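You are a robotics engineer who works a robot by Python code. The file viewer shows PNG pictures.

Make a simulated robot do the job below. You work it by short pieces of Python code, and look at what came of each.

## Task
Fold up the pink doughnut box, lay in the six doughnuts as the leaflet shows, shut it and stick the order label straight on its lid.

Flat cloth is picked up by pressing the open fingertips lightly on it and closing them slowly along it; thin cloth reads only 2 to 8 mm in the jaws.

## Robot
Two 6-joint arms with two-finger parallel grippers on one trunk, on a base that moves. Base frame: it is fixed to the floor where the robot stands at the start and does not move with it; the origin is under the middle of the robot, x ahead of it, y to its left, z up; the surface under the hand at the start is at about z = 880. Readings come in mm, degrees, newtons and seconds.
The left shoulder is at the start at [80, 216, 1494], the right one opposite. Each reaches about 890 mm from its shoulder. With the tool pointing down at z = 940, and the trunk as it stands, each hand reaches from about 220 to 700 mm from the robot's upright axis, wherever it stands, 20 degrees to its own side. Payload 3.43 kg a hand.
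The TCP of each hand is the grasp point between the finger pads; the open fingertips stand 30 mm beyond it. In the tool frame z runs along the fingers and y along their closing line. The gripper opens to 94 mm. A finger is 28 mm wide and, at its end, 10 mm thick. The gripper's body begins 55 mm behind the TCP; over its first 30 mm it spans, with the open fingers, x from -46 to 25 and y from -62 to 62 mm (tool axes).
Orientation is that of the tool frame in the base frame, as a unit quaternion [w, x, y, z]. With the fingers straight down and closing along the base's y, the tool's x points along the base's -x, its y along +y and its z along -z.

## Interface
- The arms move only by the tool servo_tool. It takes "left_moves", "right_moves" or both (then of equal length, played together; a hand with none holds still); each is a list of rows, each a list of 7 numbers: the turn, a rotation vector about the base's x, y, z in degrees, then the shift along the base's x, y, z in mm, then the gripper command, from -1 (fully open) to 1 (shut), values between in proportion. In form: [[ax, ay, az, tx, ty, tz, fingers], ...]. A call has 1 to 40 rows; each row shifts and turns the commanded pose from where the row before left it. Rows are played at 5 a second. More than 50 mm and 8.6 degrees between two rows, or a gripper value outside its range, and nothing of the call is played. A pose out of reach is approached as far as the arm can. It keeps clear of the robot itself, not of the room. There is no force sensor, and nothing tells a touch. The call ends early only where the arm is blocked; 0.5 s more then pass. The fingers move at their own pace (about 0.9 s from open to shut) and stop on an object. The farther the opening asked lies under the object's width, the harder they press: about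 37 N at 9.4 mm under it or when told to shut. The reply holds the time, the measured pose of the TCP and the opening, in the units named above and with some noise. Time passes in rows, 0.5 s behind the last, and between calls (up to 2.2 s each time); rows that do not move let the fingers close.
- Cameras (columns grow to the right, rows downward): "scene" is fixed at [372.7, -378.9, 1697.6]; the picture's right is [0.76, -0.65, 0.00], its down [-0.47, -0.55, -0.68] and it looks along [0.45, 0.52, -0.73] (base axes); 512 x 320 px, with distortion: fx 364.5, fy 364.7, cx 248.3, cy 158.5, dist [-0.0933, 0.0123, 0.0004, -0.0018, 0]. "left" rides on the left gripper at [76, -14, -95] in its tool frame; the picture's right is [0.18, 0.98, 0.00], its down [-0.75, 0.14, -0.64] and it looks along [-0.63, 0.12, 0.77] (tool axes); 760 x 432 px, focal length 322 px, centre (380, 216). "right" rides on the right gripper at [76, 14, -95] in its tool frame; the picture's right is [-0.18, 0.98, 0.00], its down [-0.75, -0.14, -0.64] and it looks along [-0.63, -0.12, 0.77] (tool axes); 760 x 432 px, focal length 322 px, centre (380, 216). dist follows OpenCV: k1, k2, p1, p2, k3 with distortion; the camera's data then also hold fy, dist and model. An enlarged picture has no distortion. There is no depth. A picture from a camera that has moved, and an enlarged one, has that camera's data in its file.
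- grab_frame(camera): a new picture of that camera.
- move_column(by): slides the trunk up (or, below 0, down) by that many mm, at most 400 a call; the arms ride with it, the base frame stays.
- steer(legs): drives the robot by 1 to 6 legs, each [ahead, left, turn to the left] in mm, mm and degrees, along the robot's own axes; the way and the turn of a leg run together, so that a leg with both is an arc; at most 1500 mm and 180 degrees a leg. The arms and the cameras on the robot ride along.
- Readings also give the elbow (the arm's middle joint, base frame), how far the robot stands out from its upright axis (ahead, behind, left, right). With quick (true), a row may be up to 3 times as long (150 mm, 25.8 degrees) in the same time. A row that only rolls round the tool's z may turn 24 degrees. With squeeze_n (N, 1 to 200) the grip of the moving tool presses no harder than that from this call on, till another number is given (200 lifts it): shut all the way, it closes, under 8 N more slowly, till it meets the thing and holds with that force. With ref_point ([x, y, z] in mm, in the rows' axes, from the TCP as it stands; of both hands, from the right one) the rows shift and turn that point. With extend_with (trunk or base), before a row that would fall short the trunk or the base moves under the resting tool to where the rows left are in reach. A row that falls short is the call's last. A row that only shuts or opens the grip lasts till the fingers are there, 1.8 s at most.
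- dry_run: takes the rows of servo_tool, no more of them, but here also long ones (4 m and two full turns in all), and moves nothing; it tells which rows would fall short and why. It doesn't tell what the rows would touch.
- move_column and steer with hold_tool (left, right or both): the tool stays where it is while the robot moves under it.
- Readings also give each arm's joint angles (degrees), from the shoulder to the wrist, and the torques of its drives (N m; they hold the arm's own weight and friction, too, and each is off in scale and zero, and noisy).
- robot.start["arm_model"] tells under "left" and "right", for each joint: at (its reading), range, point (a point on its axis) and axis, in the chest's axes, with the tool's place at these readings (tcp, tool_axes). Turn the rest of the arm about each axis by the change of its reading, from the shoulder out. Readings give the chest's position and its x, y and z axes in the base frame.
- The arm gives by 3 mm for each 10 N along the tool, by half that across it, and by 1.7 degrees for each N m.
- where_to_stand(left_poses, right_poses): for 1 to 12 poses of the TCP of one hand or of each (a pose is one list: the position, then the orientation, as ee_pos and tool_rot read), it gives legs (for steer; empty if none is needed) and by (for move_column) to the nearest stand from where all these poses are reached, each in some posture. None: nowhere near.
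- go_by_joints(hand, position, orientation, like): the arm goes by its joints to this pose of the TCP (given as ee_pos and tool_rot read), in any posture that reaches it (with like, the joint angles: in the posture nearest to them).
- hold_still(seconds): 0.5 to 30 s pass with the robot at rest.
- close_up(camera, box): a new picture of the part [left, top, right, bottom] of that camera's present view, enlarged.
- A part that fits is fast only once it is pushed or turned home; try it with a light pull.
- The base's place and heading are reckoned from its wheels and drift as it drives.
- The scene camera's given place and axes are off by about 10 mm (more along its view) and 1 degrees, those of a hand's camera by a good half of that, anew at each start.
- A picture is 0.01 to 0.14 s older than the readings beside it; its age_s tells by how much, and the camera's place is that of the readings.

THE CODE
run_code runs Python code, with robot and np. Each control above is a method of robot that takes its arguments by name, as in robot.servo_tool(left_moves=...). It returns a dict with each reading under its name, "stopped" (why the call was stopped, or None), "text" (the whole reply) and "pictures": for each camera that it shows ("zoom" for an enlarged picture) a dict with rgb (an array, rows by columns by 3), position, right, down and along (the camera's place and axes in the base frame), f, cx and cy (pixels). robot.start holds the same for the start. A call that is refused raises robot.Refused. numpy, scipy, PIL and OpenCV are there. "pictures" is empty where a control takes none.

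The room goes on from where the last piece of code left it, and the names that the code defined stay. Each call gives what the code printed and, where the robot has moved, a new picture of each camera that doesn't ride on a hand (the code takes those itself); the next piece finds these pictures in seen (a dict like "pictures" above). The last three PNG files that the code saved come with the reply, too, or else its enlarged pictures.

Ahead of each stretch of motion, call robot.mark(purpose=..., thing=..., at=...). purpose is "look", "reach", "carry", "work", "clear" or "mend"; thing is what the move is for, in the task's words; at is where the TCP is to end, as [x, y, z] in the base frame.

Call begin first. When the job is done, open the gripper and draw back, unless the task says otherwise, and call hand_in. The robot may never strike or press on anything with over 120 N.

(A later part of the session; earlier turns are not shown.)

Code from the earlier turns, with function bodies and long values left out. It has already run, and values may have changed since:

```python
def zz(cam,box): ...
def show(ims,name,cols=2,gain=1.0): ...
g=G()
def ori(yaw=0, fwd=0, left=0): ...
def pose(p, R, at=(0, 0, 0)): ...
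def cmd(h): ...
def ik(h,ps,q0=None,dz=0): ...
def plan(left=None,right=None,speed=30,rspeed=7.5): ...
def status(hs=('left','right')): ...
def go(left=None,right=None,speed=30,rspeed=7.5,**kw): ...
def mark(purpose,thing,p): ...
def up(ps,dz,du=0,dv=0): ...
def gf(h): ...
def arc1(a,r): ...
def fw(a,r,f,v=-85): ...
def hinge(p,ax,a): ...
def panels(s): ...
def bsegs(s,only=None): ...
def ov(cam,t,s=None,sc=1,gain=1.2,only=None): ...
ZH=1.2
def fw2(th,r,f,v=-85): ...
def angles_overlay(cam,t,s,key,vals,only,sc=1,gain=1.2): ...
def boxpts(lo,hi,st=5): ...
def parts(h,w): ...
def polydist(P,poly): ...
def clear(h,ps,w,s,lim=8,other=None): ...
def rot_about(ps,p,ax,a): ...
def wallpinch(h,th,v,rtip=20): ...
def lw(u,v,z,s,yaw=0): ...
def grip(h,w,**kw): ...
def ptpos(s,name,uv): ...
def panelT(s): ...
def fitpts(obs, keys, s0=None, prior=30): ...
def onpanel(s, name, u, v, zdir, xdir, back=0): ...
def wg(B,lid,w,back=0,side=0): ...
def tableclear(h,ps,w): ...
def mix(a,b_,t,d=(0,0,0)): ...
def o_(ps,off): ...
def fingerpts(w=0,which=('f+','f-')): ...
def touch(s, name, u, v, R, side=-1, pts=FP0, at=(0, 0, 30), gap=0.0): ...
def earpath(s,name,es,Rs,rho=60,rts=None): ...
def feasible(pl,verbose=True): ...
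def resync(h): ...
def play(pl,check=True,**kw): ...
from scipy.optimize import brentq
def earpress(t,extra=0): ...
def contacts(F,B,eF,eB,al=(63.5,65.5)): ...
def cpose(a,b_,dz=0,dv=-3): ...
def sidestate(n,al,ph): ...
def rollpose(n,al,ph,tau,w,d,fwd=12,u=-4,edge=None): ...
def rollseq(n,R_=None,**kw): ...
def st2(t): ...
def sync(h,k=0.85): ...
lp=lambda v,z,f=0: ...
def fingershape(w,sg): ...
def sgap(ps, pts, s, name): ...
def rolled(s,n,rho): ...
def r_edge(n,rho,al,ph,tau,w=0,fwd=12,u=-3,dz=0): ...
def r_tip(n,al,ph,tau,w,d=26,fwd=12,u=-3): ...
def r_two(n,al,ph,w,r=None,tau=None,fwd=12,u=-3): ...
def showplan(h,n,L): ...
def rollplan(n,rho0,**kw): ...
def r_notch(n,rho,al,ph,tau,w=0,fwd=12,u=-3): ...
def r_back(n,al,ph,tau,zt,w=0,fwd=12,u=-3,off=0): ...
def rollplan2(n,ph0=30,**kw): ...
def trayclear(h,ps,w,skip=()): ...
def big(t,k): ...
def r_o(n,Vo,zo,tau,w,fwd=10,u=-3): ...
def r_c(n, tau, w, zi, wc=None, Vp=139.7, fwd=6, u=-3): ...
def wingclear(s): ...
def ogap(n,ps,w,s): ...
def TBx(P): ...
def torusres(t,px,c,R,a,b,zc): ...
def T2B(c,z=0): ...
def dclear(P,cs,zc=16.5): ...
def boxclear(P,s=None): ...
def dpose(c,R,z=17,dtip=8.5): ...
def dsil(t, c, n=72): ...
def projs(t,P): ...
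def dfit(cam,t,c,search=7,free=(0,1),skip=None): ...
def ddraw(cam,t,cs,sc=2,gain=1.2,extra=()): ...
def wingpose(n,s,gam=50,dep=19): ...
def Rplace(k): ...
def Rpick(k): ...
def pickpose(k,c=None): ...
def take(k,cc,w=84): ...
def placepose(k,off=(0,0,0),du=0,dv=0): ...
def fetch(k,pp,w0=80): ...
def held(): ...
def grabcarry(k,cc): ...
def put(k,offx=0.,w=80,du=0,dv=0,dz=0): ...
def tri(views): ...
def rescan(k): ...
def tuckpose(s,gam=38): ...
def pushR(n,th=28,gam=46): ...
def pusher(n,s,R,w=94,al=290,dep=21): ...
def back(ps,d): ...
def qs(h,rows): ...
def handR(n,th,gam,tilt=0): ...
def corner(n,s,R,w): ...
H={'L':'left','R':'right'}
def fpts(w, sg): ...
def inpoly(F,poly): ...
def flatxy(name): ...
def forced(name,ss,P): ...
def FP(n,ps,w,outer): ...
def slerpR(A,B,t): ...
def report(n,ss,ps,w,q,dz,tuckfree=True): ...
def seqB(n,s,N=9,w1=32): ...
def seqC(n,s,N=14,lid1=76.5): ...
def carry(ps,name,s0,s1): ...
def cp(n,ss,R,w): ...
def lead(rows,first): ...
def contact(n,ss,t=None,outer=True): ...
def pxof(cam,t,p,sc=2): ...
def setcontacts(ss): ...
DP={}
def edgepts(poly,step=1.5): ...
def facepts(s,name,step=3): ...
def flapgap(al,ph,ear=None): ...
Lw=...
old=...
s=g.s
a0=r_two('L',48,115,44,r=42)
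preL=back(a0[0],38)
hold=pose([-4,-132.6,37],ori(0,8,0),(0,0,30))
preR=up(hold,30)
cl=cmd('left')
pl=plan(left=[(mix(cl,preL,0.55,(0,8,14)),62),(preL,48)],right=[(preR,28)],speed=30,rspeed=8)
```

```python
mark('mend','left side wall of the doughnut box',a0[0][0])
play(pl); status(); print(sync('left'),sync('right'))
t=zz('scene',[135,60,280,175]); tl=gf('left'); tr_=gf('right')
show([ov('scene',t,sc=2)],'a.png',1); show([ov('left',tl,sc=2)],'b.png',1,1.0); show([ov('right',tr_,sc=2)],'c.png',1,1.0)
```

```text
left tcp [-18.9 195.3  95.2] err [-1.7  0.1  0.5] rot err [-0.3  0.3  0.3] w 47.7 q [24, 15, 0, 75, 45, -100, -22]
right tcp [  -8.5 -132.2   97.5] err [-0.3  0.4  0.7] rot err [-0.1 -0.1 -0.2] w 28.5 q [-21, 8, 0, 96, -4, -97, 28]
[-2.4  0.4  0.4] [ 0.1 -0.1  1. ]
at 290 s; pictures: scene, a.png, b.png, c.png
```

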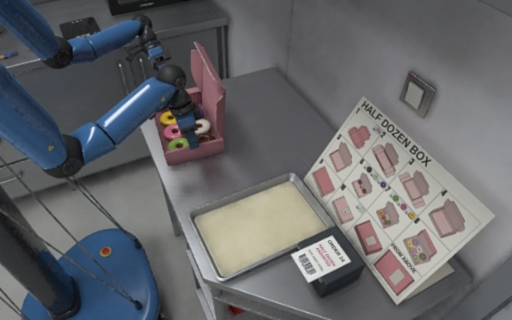

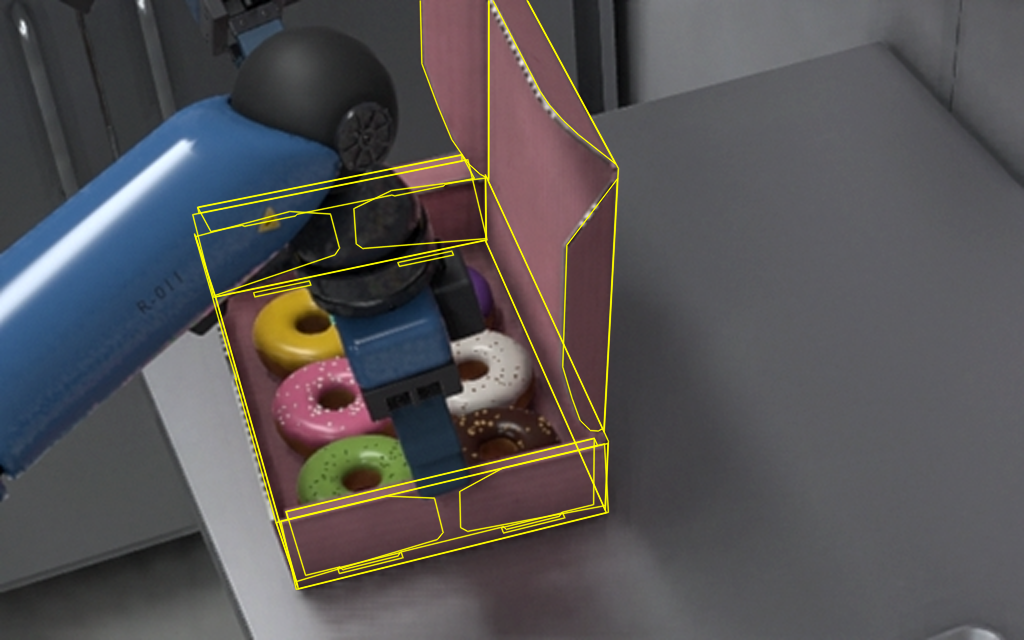

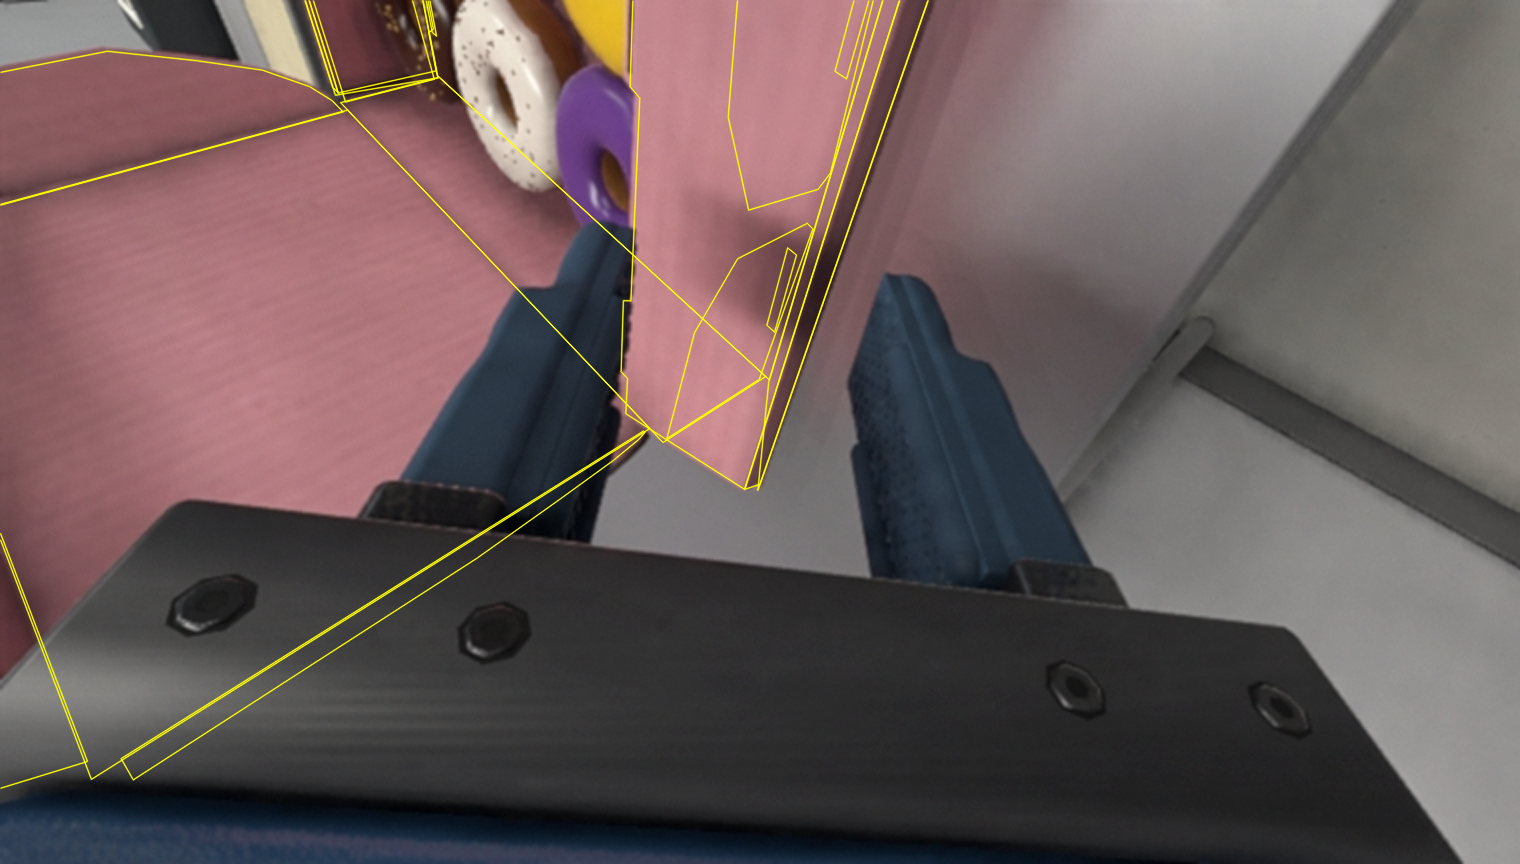

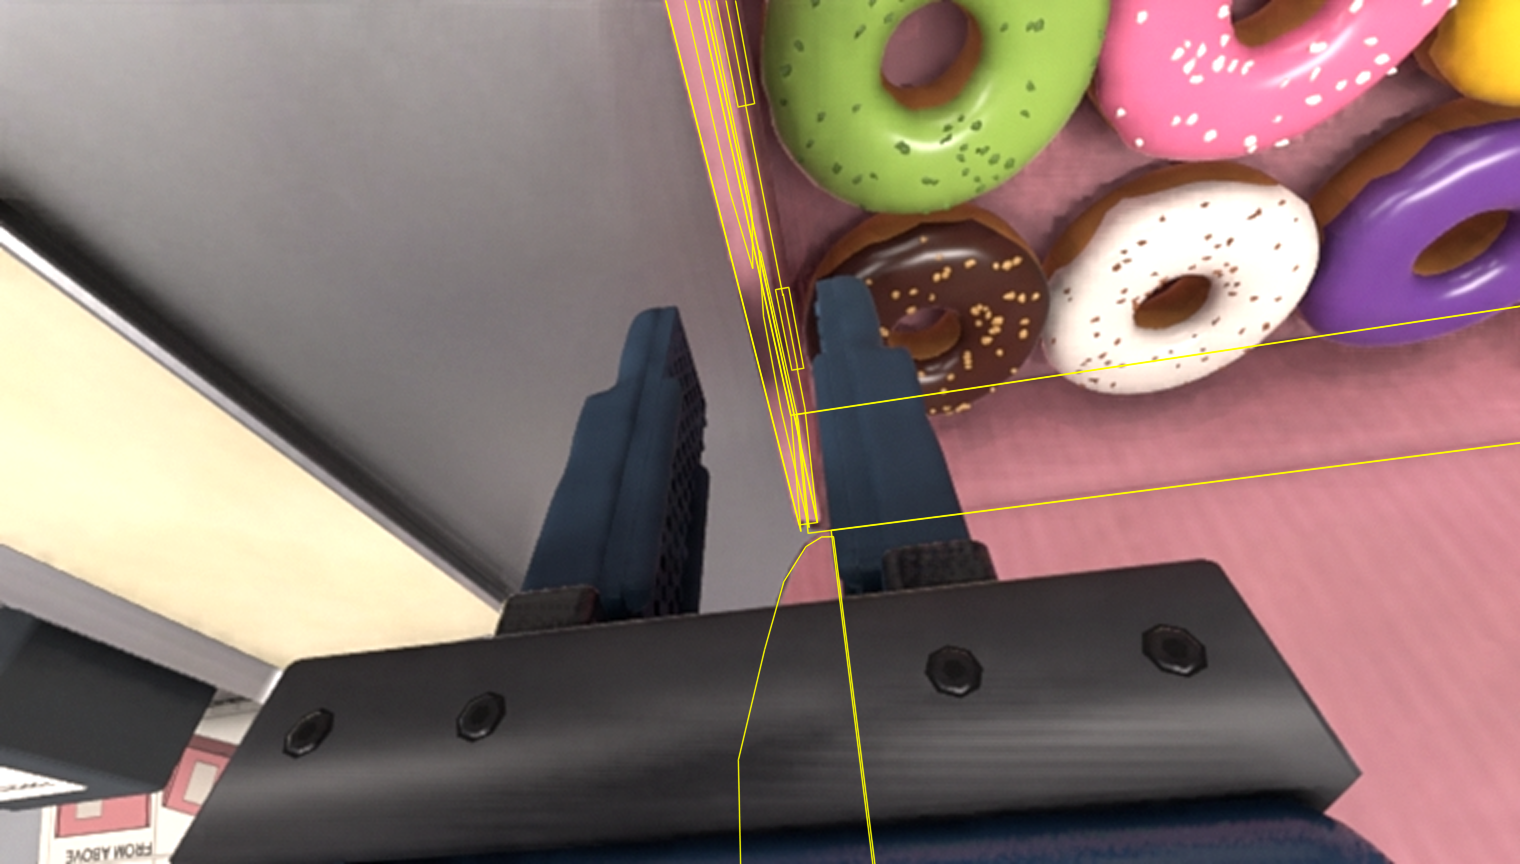

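```python
z1=zz('right',[320,0,440,90]); z2=zz('right',[350,190,460,290])
show([big(z1,2)],'a.png',1,1.2); show([ov('right',z2,sc=2)],'b.png',1)
```

```text
at 290 s; pictures: a.png, b.png
```

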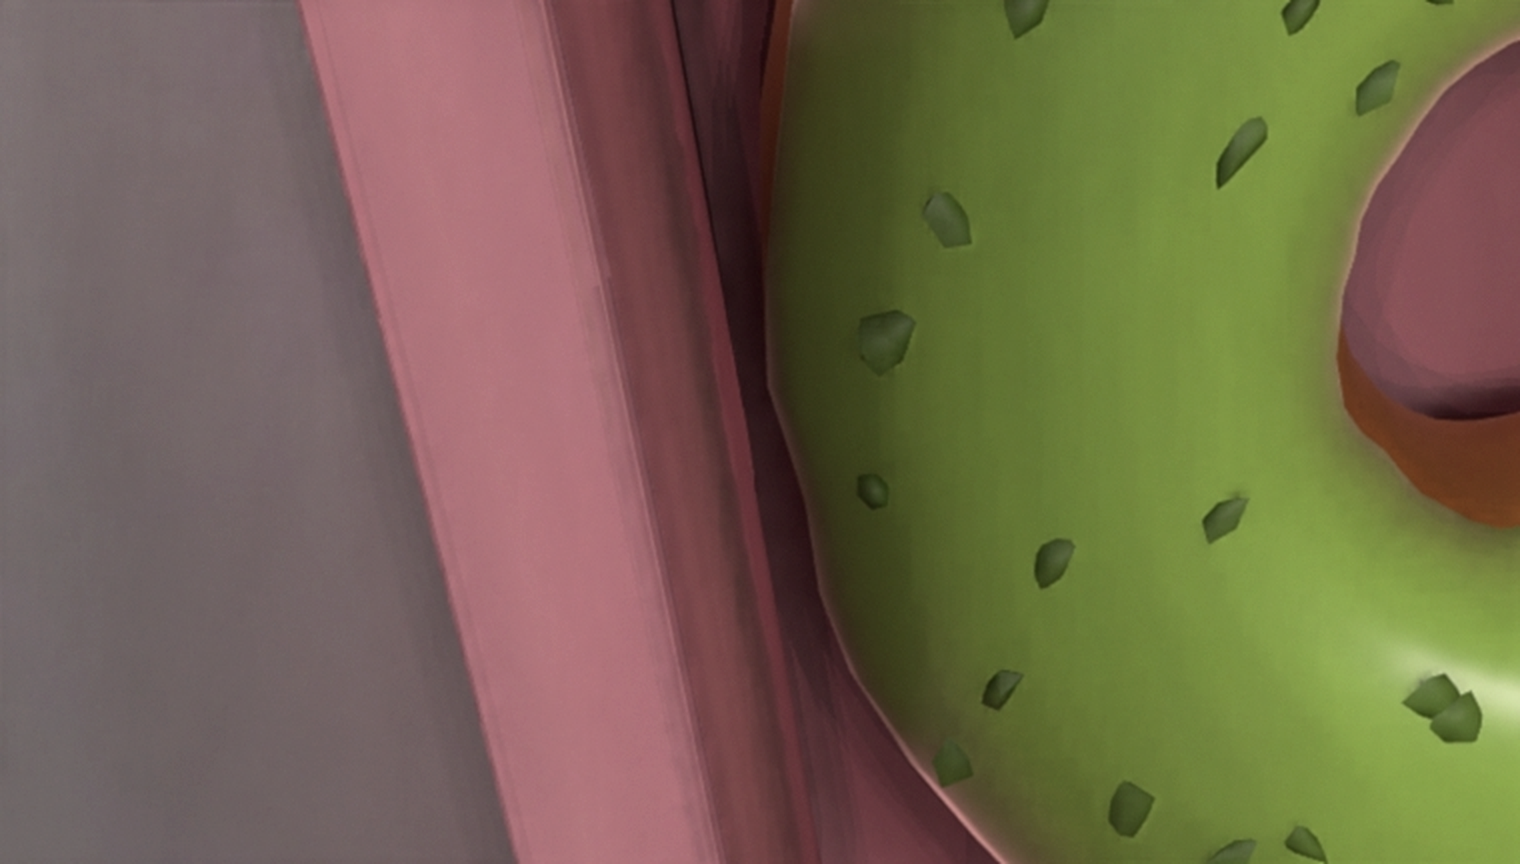

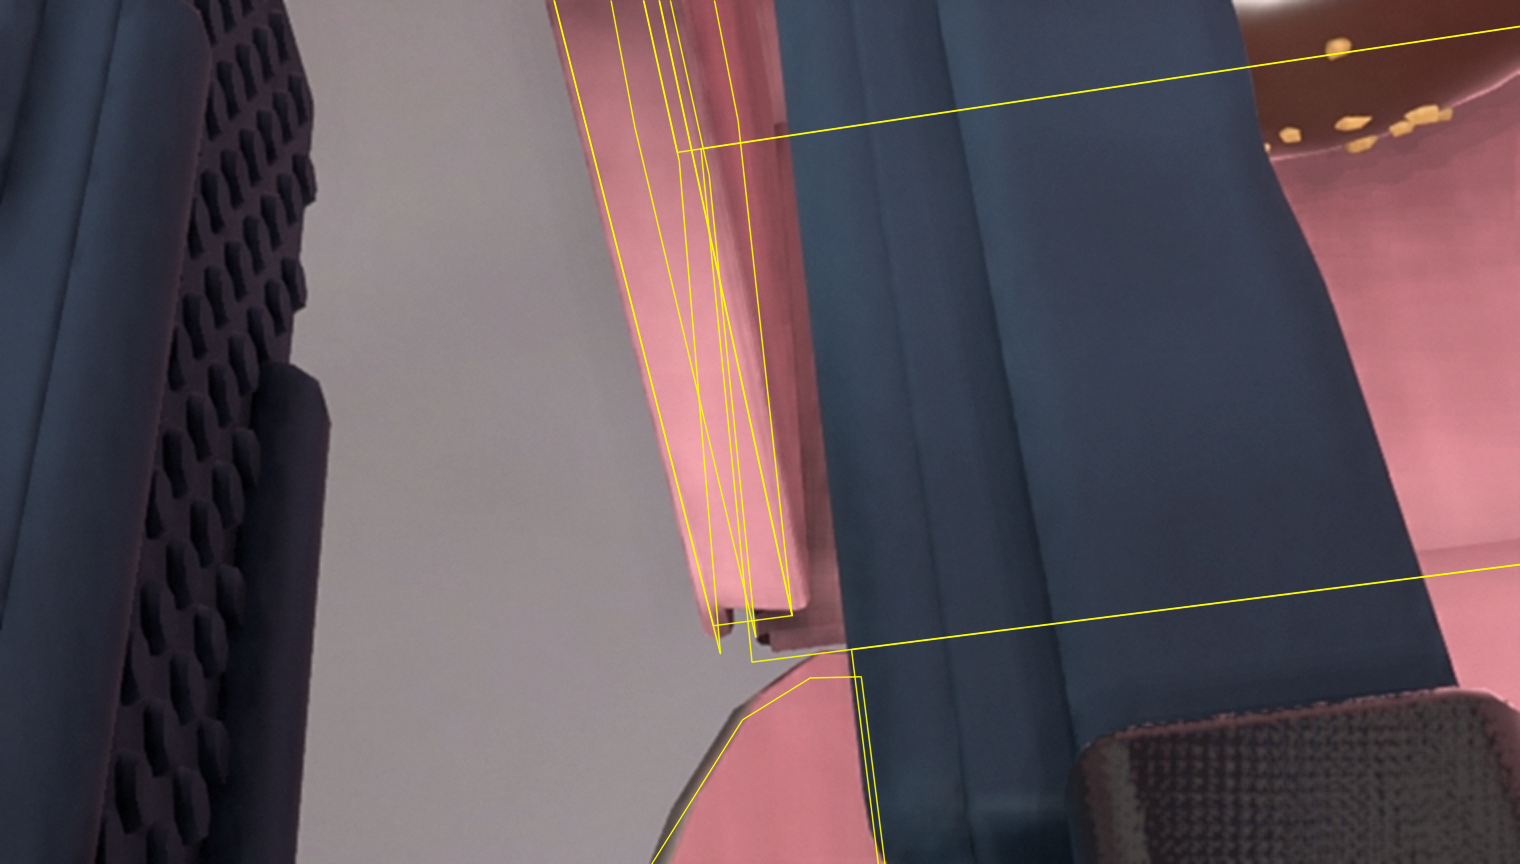

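```python
mark('mend','left side wall of the doughnut box',Lw[3][0][0])
pl=plan(left=[(back(a0[0],14),46,14),(a0[0],44,9)],right=[(up(hold,10),22,14),(hold,15,9)])
pl['left']+=[(a0[0],44)]*2; pl['right']+=[(hold,6)]*2
play(pl); status()
L1=[r_two('L',54,114,41,r=42),r_two('L',62,113,41,r=43),r_two('L',70,115,40,r=44),r_two('L',76,119,37,tau=14)]
showplan('left','L',L1)
go(left=[(p,w,9) for p,w,_ in L1],rspeed=6)
ss=L1[-1][2]; tl=gf('left'); t=zz('scene',[135,60,240,135])
show([ov('left',tl,ss,sc=2)],'a.png',1); show([ov('scene',t,ss,sc=2,gain=1.5)],'b.png',1)
```

```text
left tcp [ -8.4 168.9  69.3] err [ 0.8 -0.5  1.3] rot err [ 0.1 -0.   0.3] w 43.9 q [20, 15, 0, 70, 44, -94, -22]
right tcp [  -6.9 -131.4   67.3] err [1.3 1.2 0.5] rot err [ 0.2 -0.   0. ] w 8.8 q [-21, 8, 0, 90, -4, -91, 28]
54 114 tau 42 41 P [130.9  61.5] O [161.6  34.3] [ 73.  42. -93.] 0.0 ['hands 207'] body z 70
62 113 tau 33 41 P [122.8  60.8] O [157.2  38.5] [ 81.  35. -92.] 0.0 ['hands 199'] body z 86
70 115 tau 22 40 P [114.9  57.1] O [152.   42.1] [ 88.  24. -90.] 0.0 ['hands 190'] body z 102
76 119 tau 14 37 P [111.6  52.6] O [147.5  43.6] [ 91.  16. -89.] 0.0 ['hands 174'] body z 111
left tcp [ -7.8 137.8  76.6] err [1.4 1.2 0. ] rot err [ 0.1 -0.2  0.2] w 36.8 q [5, 7, 0, 91, 16, -89, -9]
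at 293 s; pictures: scene, a.png, b.png
```

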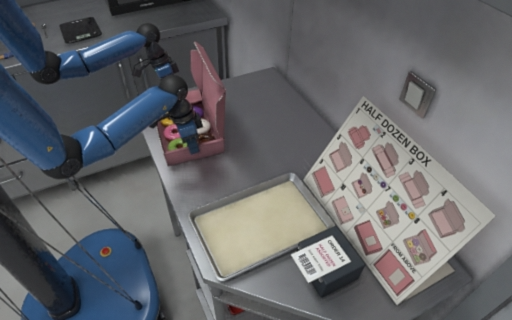

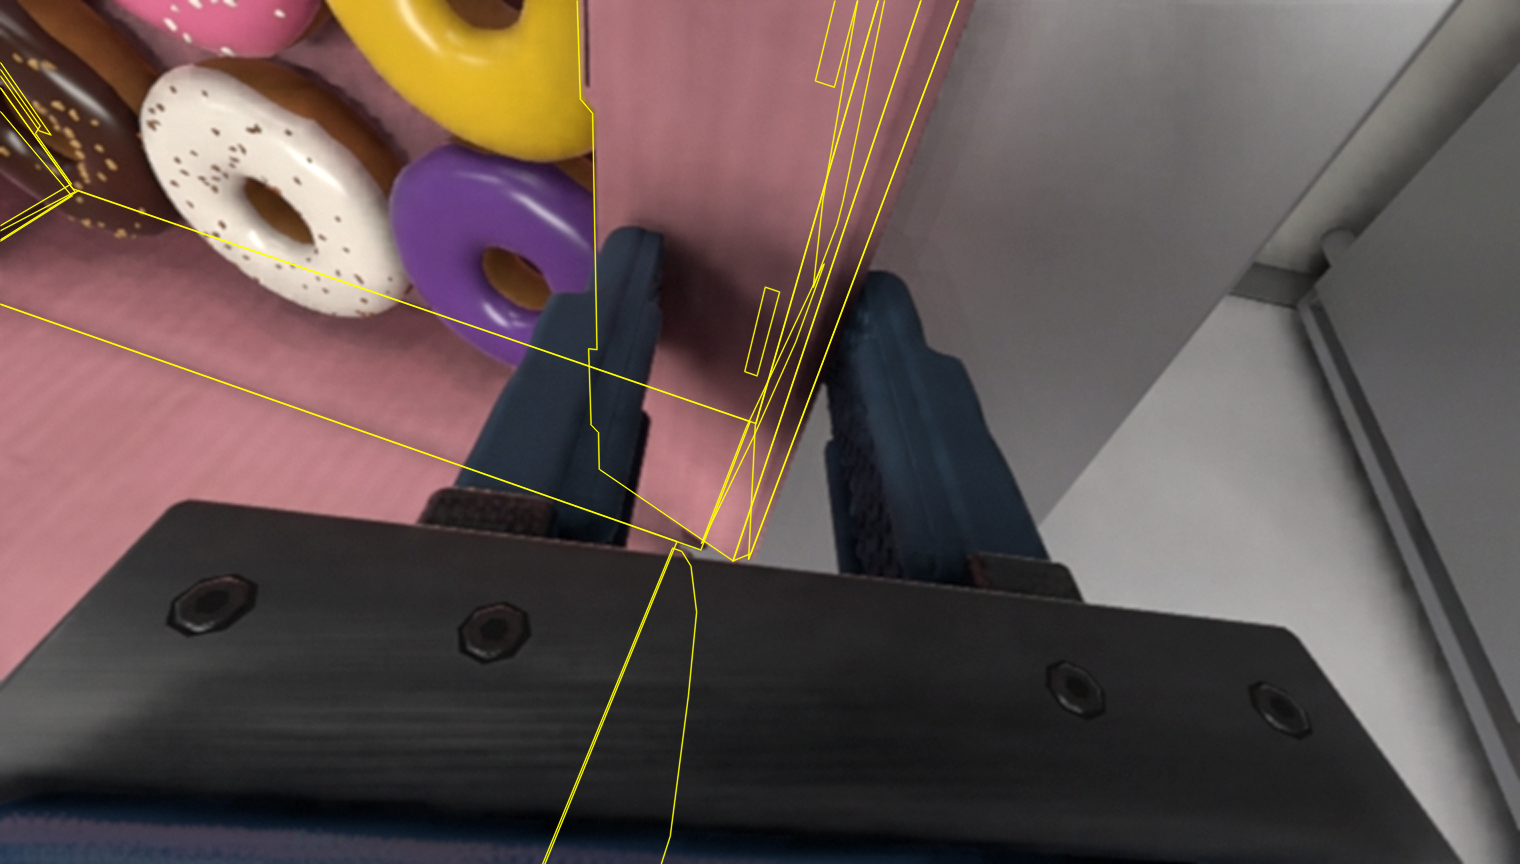

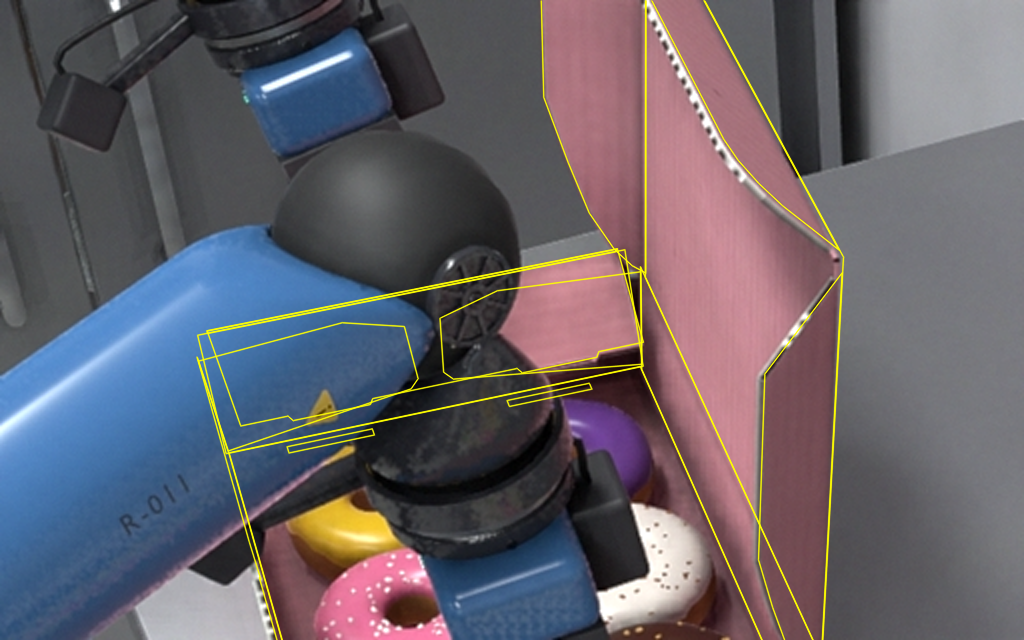

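```python
L2=[r_two('L',78.5,126,37,tau=11),r_two('L',80.5,134,33.5,tau=11),r_two('L',82.5,142,33.5,tau=10),r_two('L',85.5,150,30,tau=10)]
showplan('left','L',L2)
rows=[]; prev=(cmd('left'),37)
for p,w,_ in L2: rows+=[(mix(prev[0],p,0.5),w),(p,w)]; prev=(p,w)
play({'left':rows}); status()
ss=L2[-1][2]; tl=gf('left'); t=zz('scene',[135,60,240,135])
show([ov('left',tl,ss,sc=2)],'a.png',1); show([ov('scene',t,ss,sc=2,gain=1.5)],'b.png',1)
```

```text
78 126 tau 11 37 P [108.5  46.5] O [144.8  39.4] [ 91.  13. -88.] 0.0 ['hands 166'] body z 109
80 134 tau 11 33.5 P [111.6  42.4] O [144.5  36. ] [ 90.  13. -87.] 0.0 ['hands 168'] body z 105
82 142 tau 10 33.5 P [108.8  33.2] O [141.8  27.4] [ 89.  12. -85.] 0.0 ['hands 163'] body z 98
86 150 tau 10 30 P [109.3  25. ] O [138.9  19.8] [ 88.  12. -84.] 0.0 ['hands 162'] body z 90
left tcp [ -9.1 129.6  51.8] err [0.2 0.5 0.5] rot err [ 0.3 -0.1  0.1] w 30.9 q [2, 7, 0, 88, 11, -84, -7]
right tcp [  -7.2 -131.6   67.2] err [1.  1.  0.4] rot err [ 0.2 -0.   0. ] w 8.8 q [-21, 8, 0, 90, -4, -91, 28]
at 295 s; pictures: scene, a.png, b.png
```

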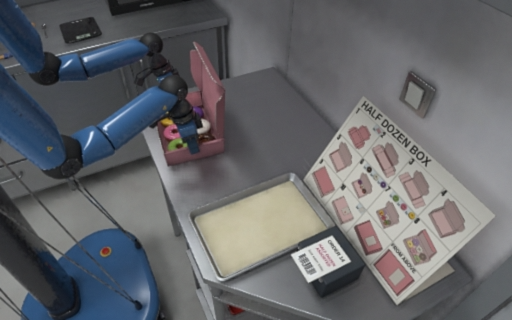

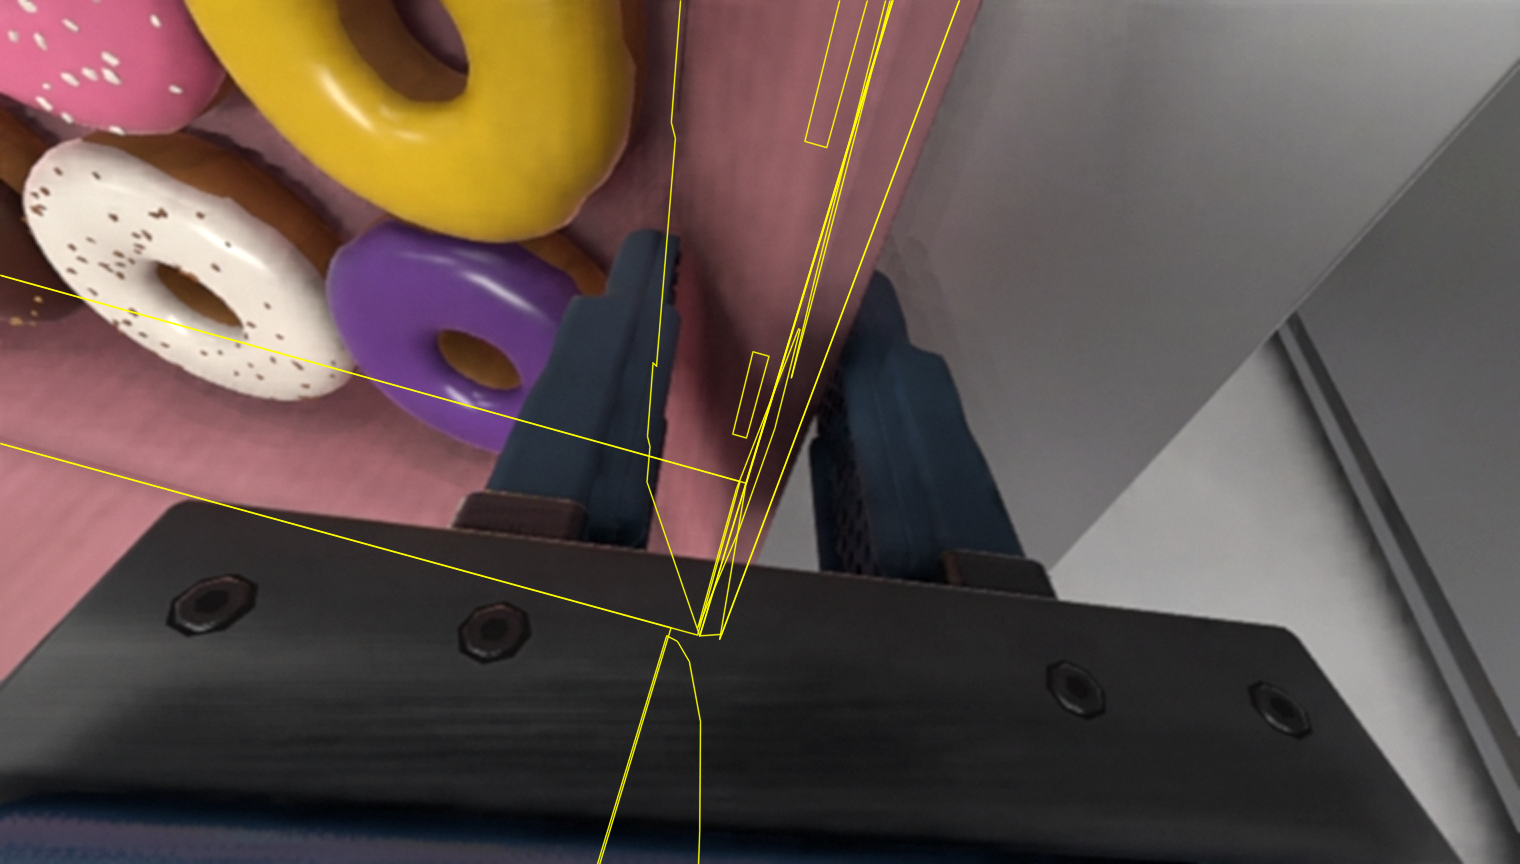

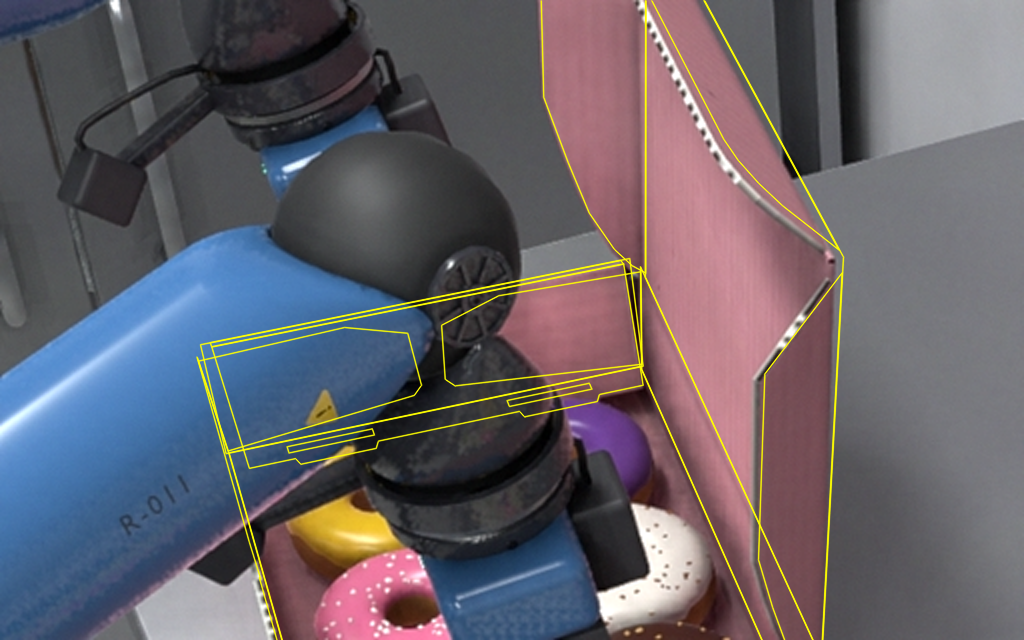

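```python
n='L'
Gs=[r_o(n,138.0,18.5,8,30),r_c(n,3,26.8,18.5,fwd=9),r_c(n,-3,26.8,15,fwd=8),r_c(n,-8,30,11,fwd=7),r_c(n,-9,30,10),r_c(n,-9,26,12),r_c(n,-8,21,13.5),r_c(n,-7,16,14.5),r_c(n,-8,9,14.5,wc=15.5),r_c(n,-8,9,14.5,wc=15.5)]
for ps,w in Gs: print(w,'P',(ps[0]+ps[1]@[0,-w/2,30]).round(1),'O',(ps[0]+ps[1]@[0,w/2,30]).round(1),'dough %.0f'%dclear(fingershape(w,-1)@ps[1].T+ps[0],DP.values()))
mark('mend','left side wall of the doughnut box',Gs[-1][0][0])
play({'left':Gs}); status()
g.s.update(sL=90,tL=90,iL=90,eFL=90,eBL=90)
tl=gf('left'); z2=zz('left',[340,0,440,110])
show([ov('left',tl,sc=2)],'a.png',1); show([big(z2,2)],'b.png',1,1.6)
```

```text
30 P [ -3.  108.3  22.7] O [ -3.  138.   18.5] dough 8
26.8 P [ -3.  111.   18.5] O [ -3.  137.8  17.1] dough 9
26.8 P [ -3.  114.9  15. ] O [ -3.  141.7  16.4] dough 12
30 P [ -3.  115.4  11. ] O [ -3.  145.2  15.2] dough 9
30 P [ -3.  116.3  10. ] O [ -3.  145.9  14.7] dough 9
26 P [ -3. 120.  12.] O [ -3.  145.7  16.1] dough 13
21 P [ -3.  124.2  13.5] O [ -3.  145.   16.4] dough 18
16 P [ -3.  128.4  14.5] O [ -3.  144.3  16.4] dough 22
9 P [ -3.  132.8  15. ] O [ -3.  141.7  16.2] dough 26
9 P [ -3.  132.8  15. ] O [ -3.  141.7  16.2] dough 26
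left tcp [ -4.6 132.6  46.7] err [ 1.5 -0.5  1.5] rot err [-1.2 -0.3 -0. ] w 14.5 q [-6, 10, 0, 84, -7, -87, -1]
right tcp [  -7.  -132.    67.2] err [1.2 0.6 0.4] rot err [ 0.2 -0.   0. ] w 8.8 q [-21, 8, 0, 90, -4, -91, 28]
at 298 s; pictures: scene, a.png, b.png
```

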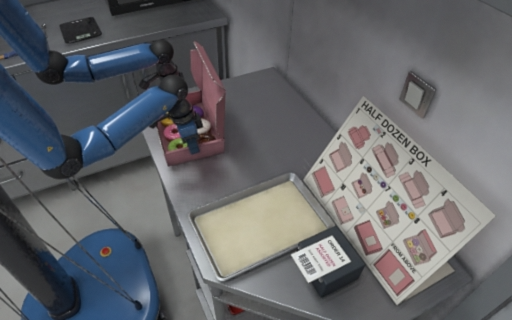

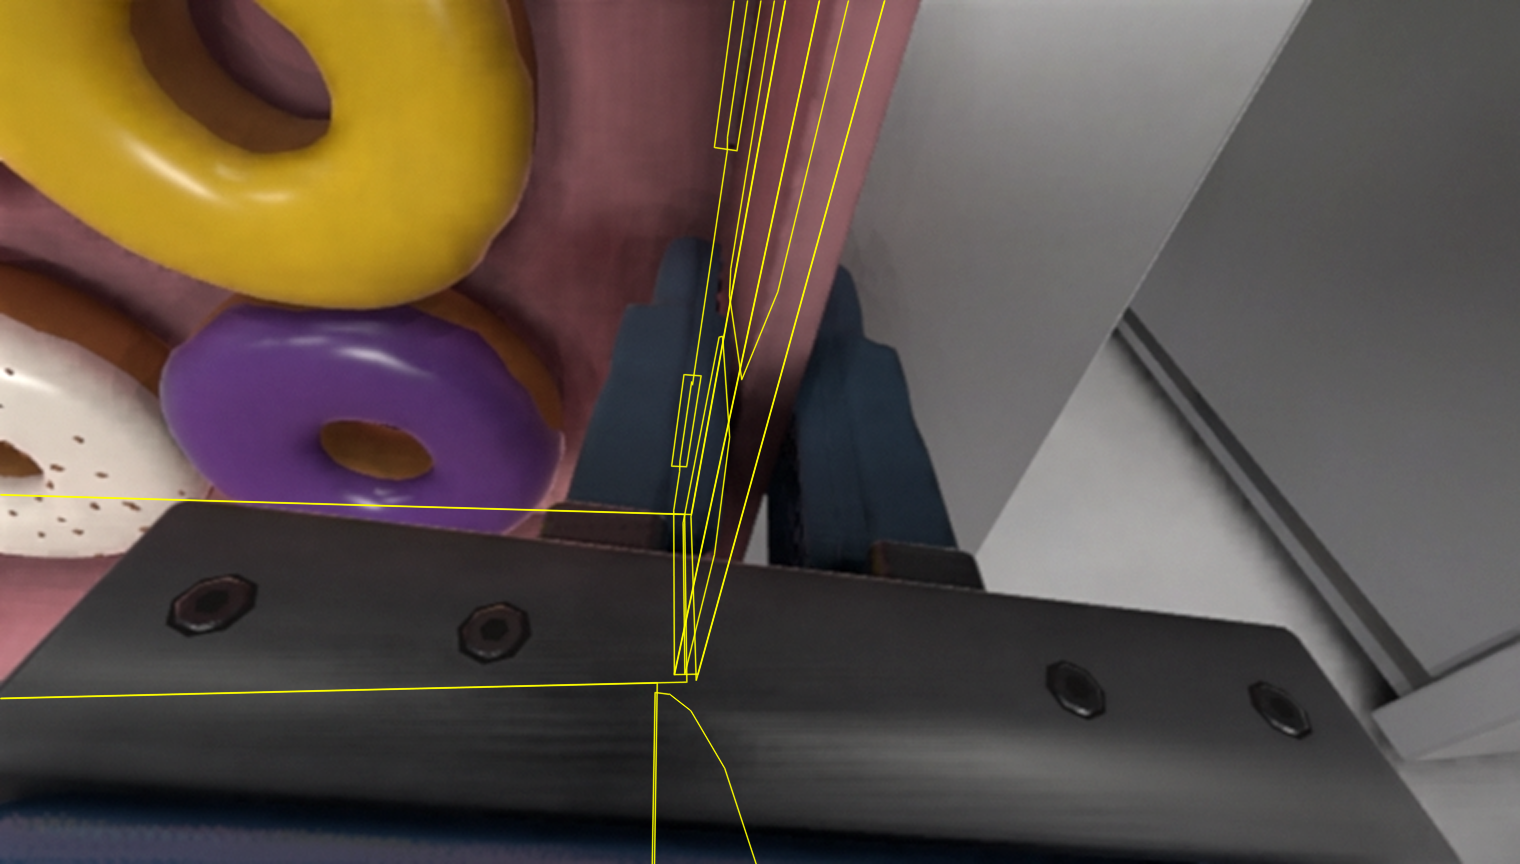

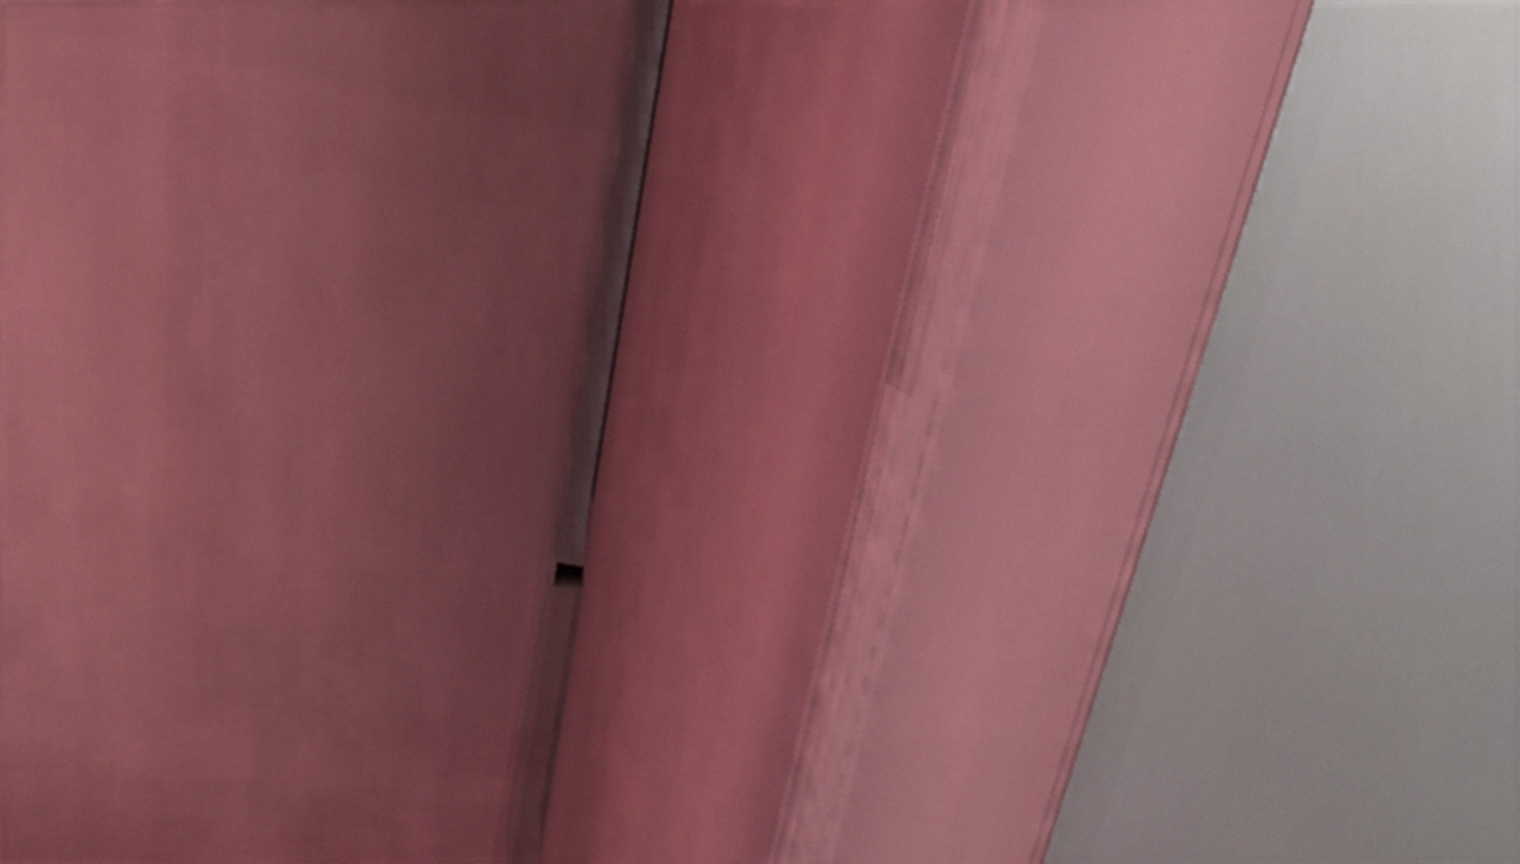

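```python
l=cmd('left'); mark('mend','left side wall of the doughnut box',up(l,-6)[0])
play({'left':[(up(l,-4),9),(up(l,-7),9),(up(l,-7),9)]}); status()
z1=zz('left',[340,0,440,110])
play({'left':[(up(l,-5),17),(up(l,-2),24),(up(l,-2),24)]}); status()
z2=zz('left',[320,0,440,110]); tl=gf('left')
show([z1,z2],'b.png',1,1.6); show([ov('left',tl,sc=2)],'a.png',1)
```

```text
left tcp [ -4.5 134.   43.4] err [1.6 0.8 5.2] rot err [-1.5 -0.3 -0. ] w 14.8 q [-6, 10, 0, 83, -6, -86, -1]
right tcp [  -7.1 -131.8   67.2] err [1.1 0.8 0.4] rot err [ 0.2 -0.   0. ] w 8.8 q [-21, 8, 0, 90, -4, -91, 28]
left tcp [ -5.2 133.4  44. ] err [0.9 0.2 0.8] rot err [-0.2 -0.3  0. ] w 23.7 q [-7, 10, 0, 83, -8, -87, -1]
right tcp [  -7.1 -131.8   67.2] err [1.1 0.8 0.4] rot err [ 0.2 -0.   0. ] w 8.8 q [-21, 8, 0, 90, -4, -91, 28]
at 299 s; pictures: scene, b.png, a.png
```

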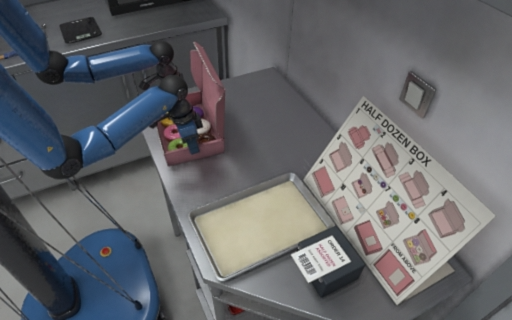

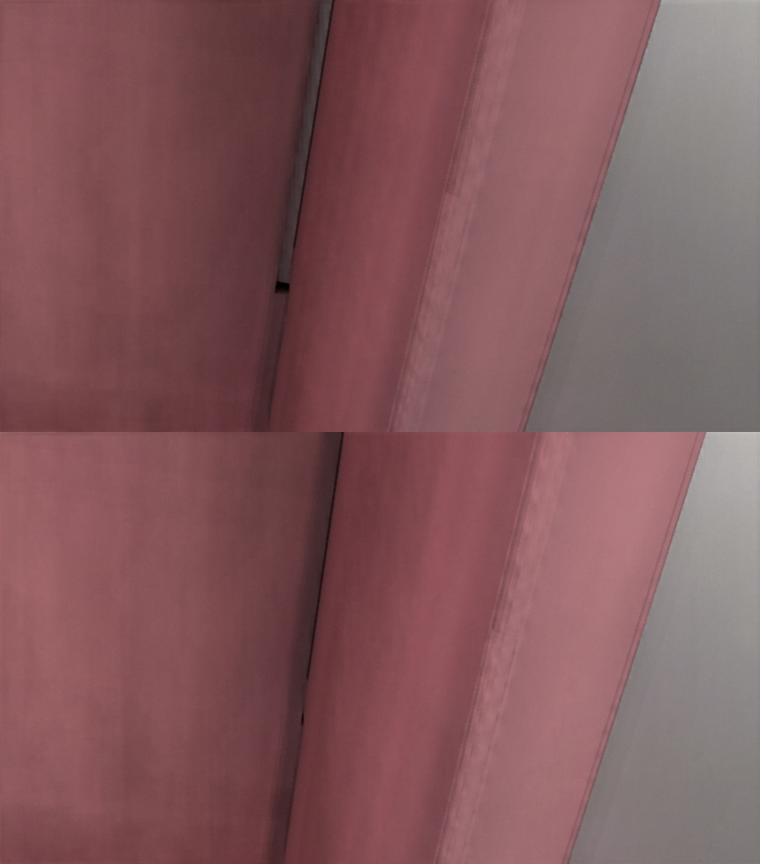

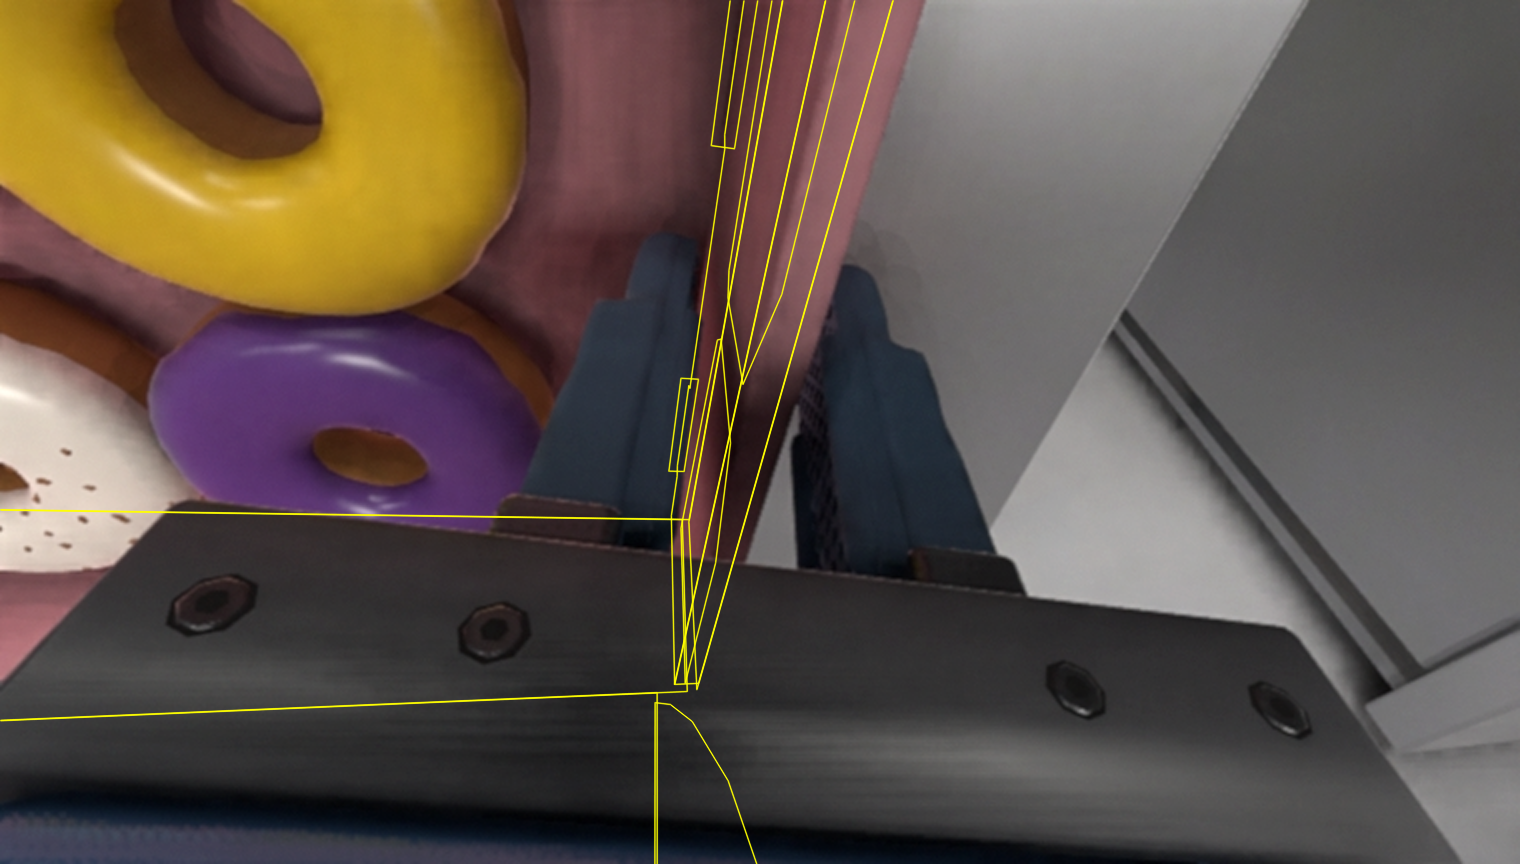

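```python
tl=gf('left'); tr_=gf('right')
for k in DP:
    cam,t=('left',tl) if DP[k][1]>0 else ('right',tr_)
    try:
        c2,n_,e=dfit(cam,t,DP[k],4); print(k,c2.round(1),n_,e); 
        if n_>15 and e<0.9: DP[k]=c2
    except Exception as ex: print(k,ex)
show([ddraw('left',tl,DP.values(),1),ddraw('right',tr_,DP.values(),1)],'a.png',1)
def lidaxes(n,ss):
    T=panelT(ss)['lid']; sv=1 if n=='L' else -1
    return T[:3,0],T[:3,2],-sv*T[:3,1]
def holdR(n,ss,psi,phi=40,kap=0):
    el,ed,ei=lidaxes(n,ss); p,f,k=np.radians([psi,phi,kap])
    yl=ei*np.cos(f)-ed*np.sin(f); m=ei*np.sin(f)+ed*np.cos(f)
    z=-el*np.cos(p)+m*np.sin(p); x=m*np.cos(p)+el*np.sin(p); z=z*np.cos(k)+yl*np.sin(k)
    return np.stack([x,np.cross(z,x),z],1)
def lhold(n,ss,R,w,al=283,gap=0):
    # lid finger on the lid's outer face, wing finger where it forces the wing to ss['w'+n]
    sv=1 if n=='L' else -1; el,ed,ei=lidaxes(n,ss); T=panelT(ss)['lid']; Ti=np.linalg.inv(T)
    p0=(T@[al,sv*125,ZH,1])[:3]+20*ed; ps=pose(p0,R,(13.5,sv*w/2,29.5))
    P=FP(n,ps,w,False); Q=(np.c_[P,np.ones(len(P))]@Ti.T)[:,:3]; ok=Q[:,0]<318.5
    ps=(ps[0]-(Q[ok,2].max()+gap)*ed,R)
    def f(x):
        r=forced('w'+n,ss,FP(n,(ps[0]+x*ei,R),w,True)); return (r[0] if r else 0)-ss['w'+n]
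    x=brentq(f,-30,8,xtol=0.02); return (ps[0]+x*ei,R)
for n in 'LR':
    for be,psi,kap in ((95,8,0),(95,8,8),(85,10,0),(75,15,0),(60,25,0),(45,40,0),(30,55,0),(18,65,0),(18,80,0)):
        ss={**g.s,'lid':94.5-be,'wL':94,'wR':94}; R=holdR(n,ss,psi,38,kap); ps=lhold(n,ss,R,38); q,e=ik(H[n],ps)
        print(n,be,psi,kap,ps[0].round(),q.round().astype(int).tolist(),round(e,1),forced('w'+n,ss,FP(n,ps,38,True)),[x for x in clear(H[n],ps,38,ss,12) if 'lid' not in x and '~w' not in x])
```

```text
yellow [-37.1  59.8  16.5] 22 0.35
purple [43.3 57.5 16.5] 39 1.07
pink [-39.  -16.   16.5] 21 0.51
white [ 41.3 -17.1  16.5] 47 0.3
green [-39.5 -88.1  16.5] 29 0.21
chocolate [ 37.3 -91.3  16.5] 35 0.89
L 95 8 0 [112. 122. 221.] [-3, 45, 0, 59, 5, -115, 36] 0.0 (94.0, [302.6, 144.5]) ['f+~tuck 8', 'f-~tuck 3']
L 95 8 8 [111. 124. 224.] [-1, 41, 0, 65, 11, -113, 37] 0.0 (94.0, [283.0, 145.2]) ['f-~tuck 2']
L 85 10 0 [ 83. 122. 221.] [-3, 34, 0, 78, 7, -115, 36] 3.7 (94.0, [302.5, 144.5]) ['f+~tuck 8', 'f-~tuck 3']
L 75 15 0 [ 56. 122. 216.] [-1, 26, 0, 91, 10, -114, 35] 0.0 (94.0, [283.0, 147.2]) ['f+~tuck 9', 'f-~tuck 5']
L 60 25 0 [ 20. 125. 199.] [3, 17, 0, 101, 18, -109, 31] 0.0 (94.0, [283.0, 147.2]) ['f-~tuck 10']
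L 45 40 0 [ -7. 128. 172.] [8, 11, 0, 101, 27, -106, 23] 0.0 (94.0, [283.0, 147.2]) []
L 30 55 0 [-26. 129. 140.] [12, 8, 0, 97, 33, -103, 11] 0.0 (94.0, [283.0, 147.2]) []
L 18 65 0 [-36. 130. 112.] [14, 7, 0, 93, 36, -99, 0] 0.0 (94.0, [283.0, 147.2]) []
L 18 80 0 [-28. 129. 109.] [12, 16, 0, 79, 36, -110, -2] 0.0 (94.0, [283.0, 147.2]) ['f+~sL 9', 'f+~tL 9', 'f+~iL 11']
R 95 8 0 [ 112. -122.  221.] [-12, 41, 0, 66, 9, -115, 60] 3.8 (94.0, [302.6, -144.5]) ['f+~tuck 3', 'f-~tuck 8']
R 95 8 8 [ 111. -124.  224.] [-10, 36, 0, 75, 14, -113, 61] 0.0 (94.0, [283.0, -145.2]) ['f+~tuck 2']
R 85 10 0 [  83. -122.  221.] [-13, 31, 0, 84, 7, -115, 61] 2.0 (94.0, [302.5, -144.5]) ['f+~tuck 3', 'f-~tuck 8']
R 75 15 0 [  56. -122.  216.] [-14, 23, 0, 96, 8, -112, 61] 0.0 (94.0, [283.0, -147.2]) ['f+~tuck 5', 'f-~tuck 9']
R 60 25 0 [  20. -125.  199.] [-14, 12, 0, 107, 11, -104, 59] 0.0 (94.0, [283.0, -147.2]) ['f+~tuck 10']
R 45 40 0 [  -7. -128.  172.] [-11, 4, 0, 110, 19, -96, 52] 0.0 (94.0, [283.0, -147.2]) []
R 30 55 0 [ -26. -129.  140.] [-9, -1, 0, 108, 26, -88, 40] 0.0 (94.0, [283.0, -147.2]) []
R 18 65 0 [ -36. -130.  112.] [-7, -4, 0, 105, 30, -82, 29] 0.0 (94.0, [283.0, -147.2]) []
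R 18 80 0 [ -28. -129.  109.] [-4, 5, 0, 94, 38, -95, 25] 0.0 (94.0, [283.0, -147.2]) ['f-~sR 9', 'f-~tR 9', 'f-~iR 11']
at 299 s; pictures: a.png
```

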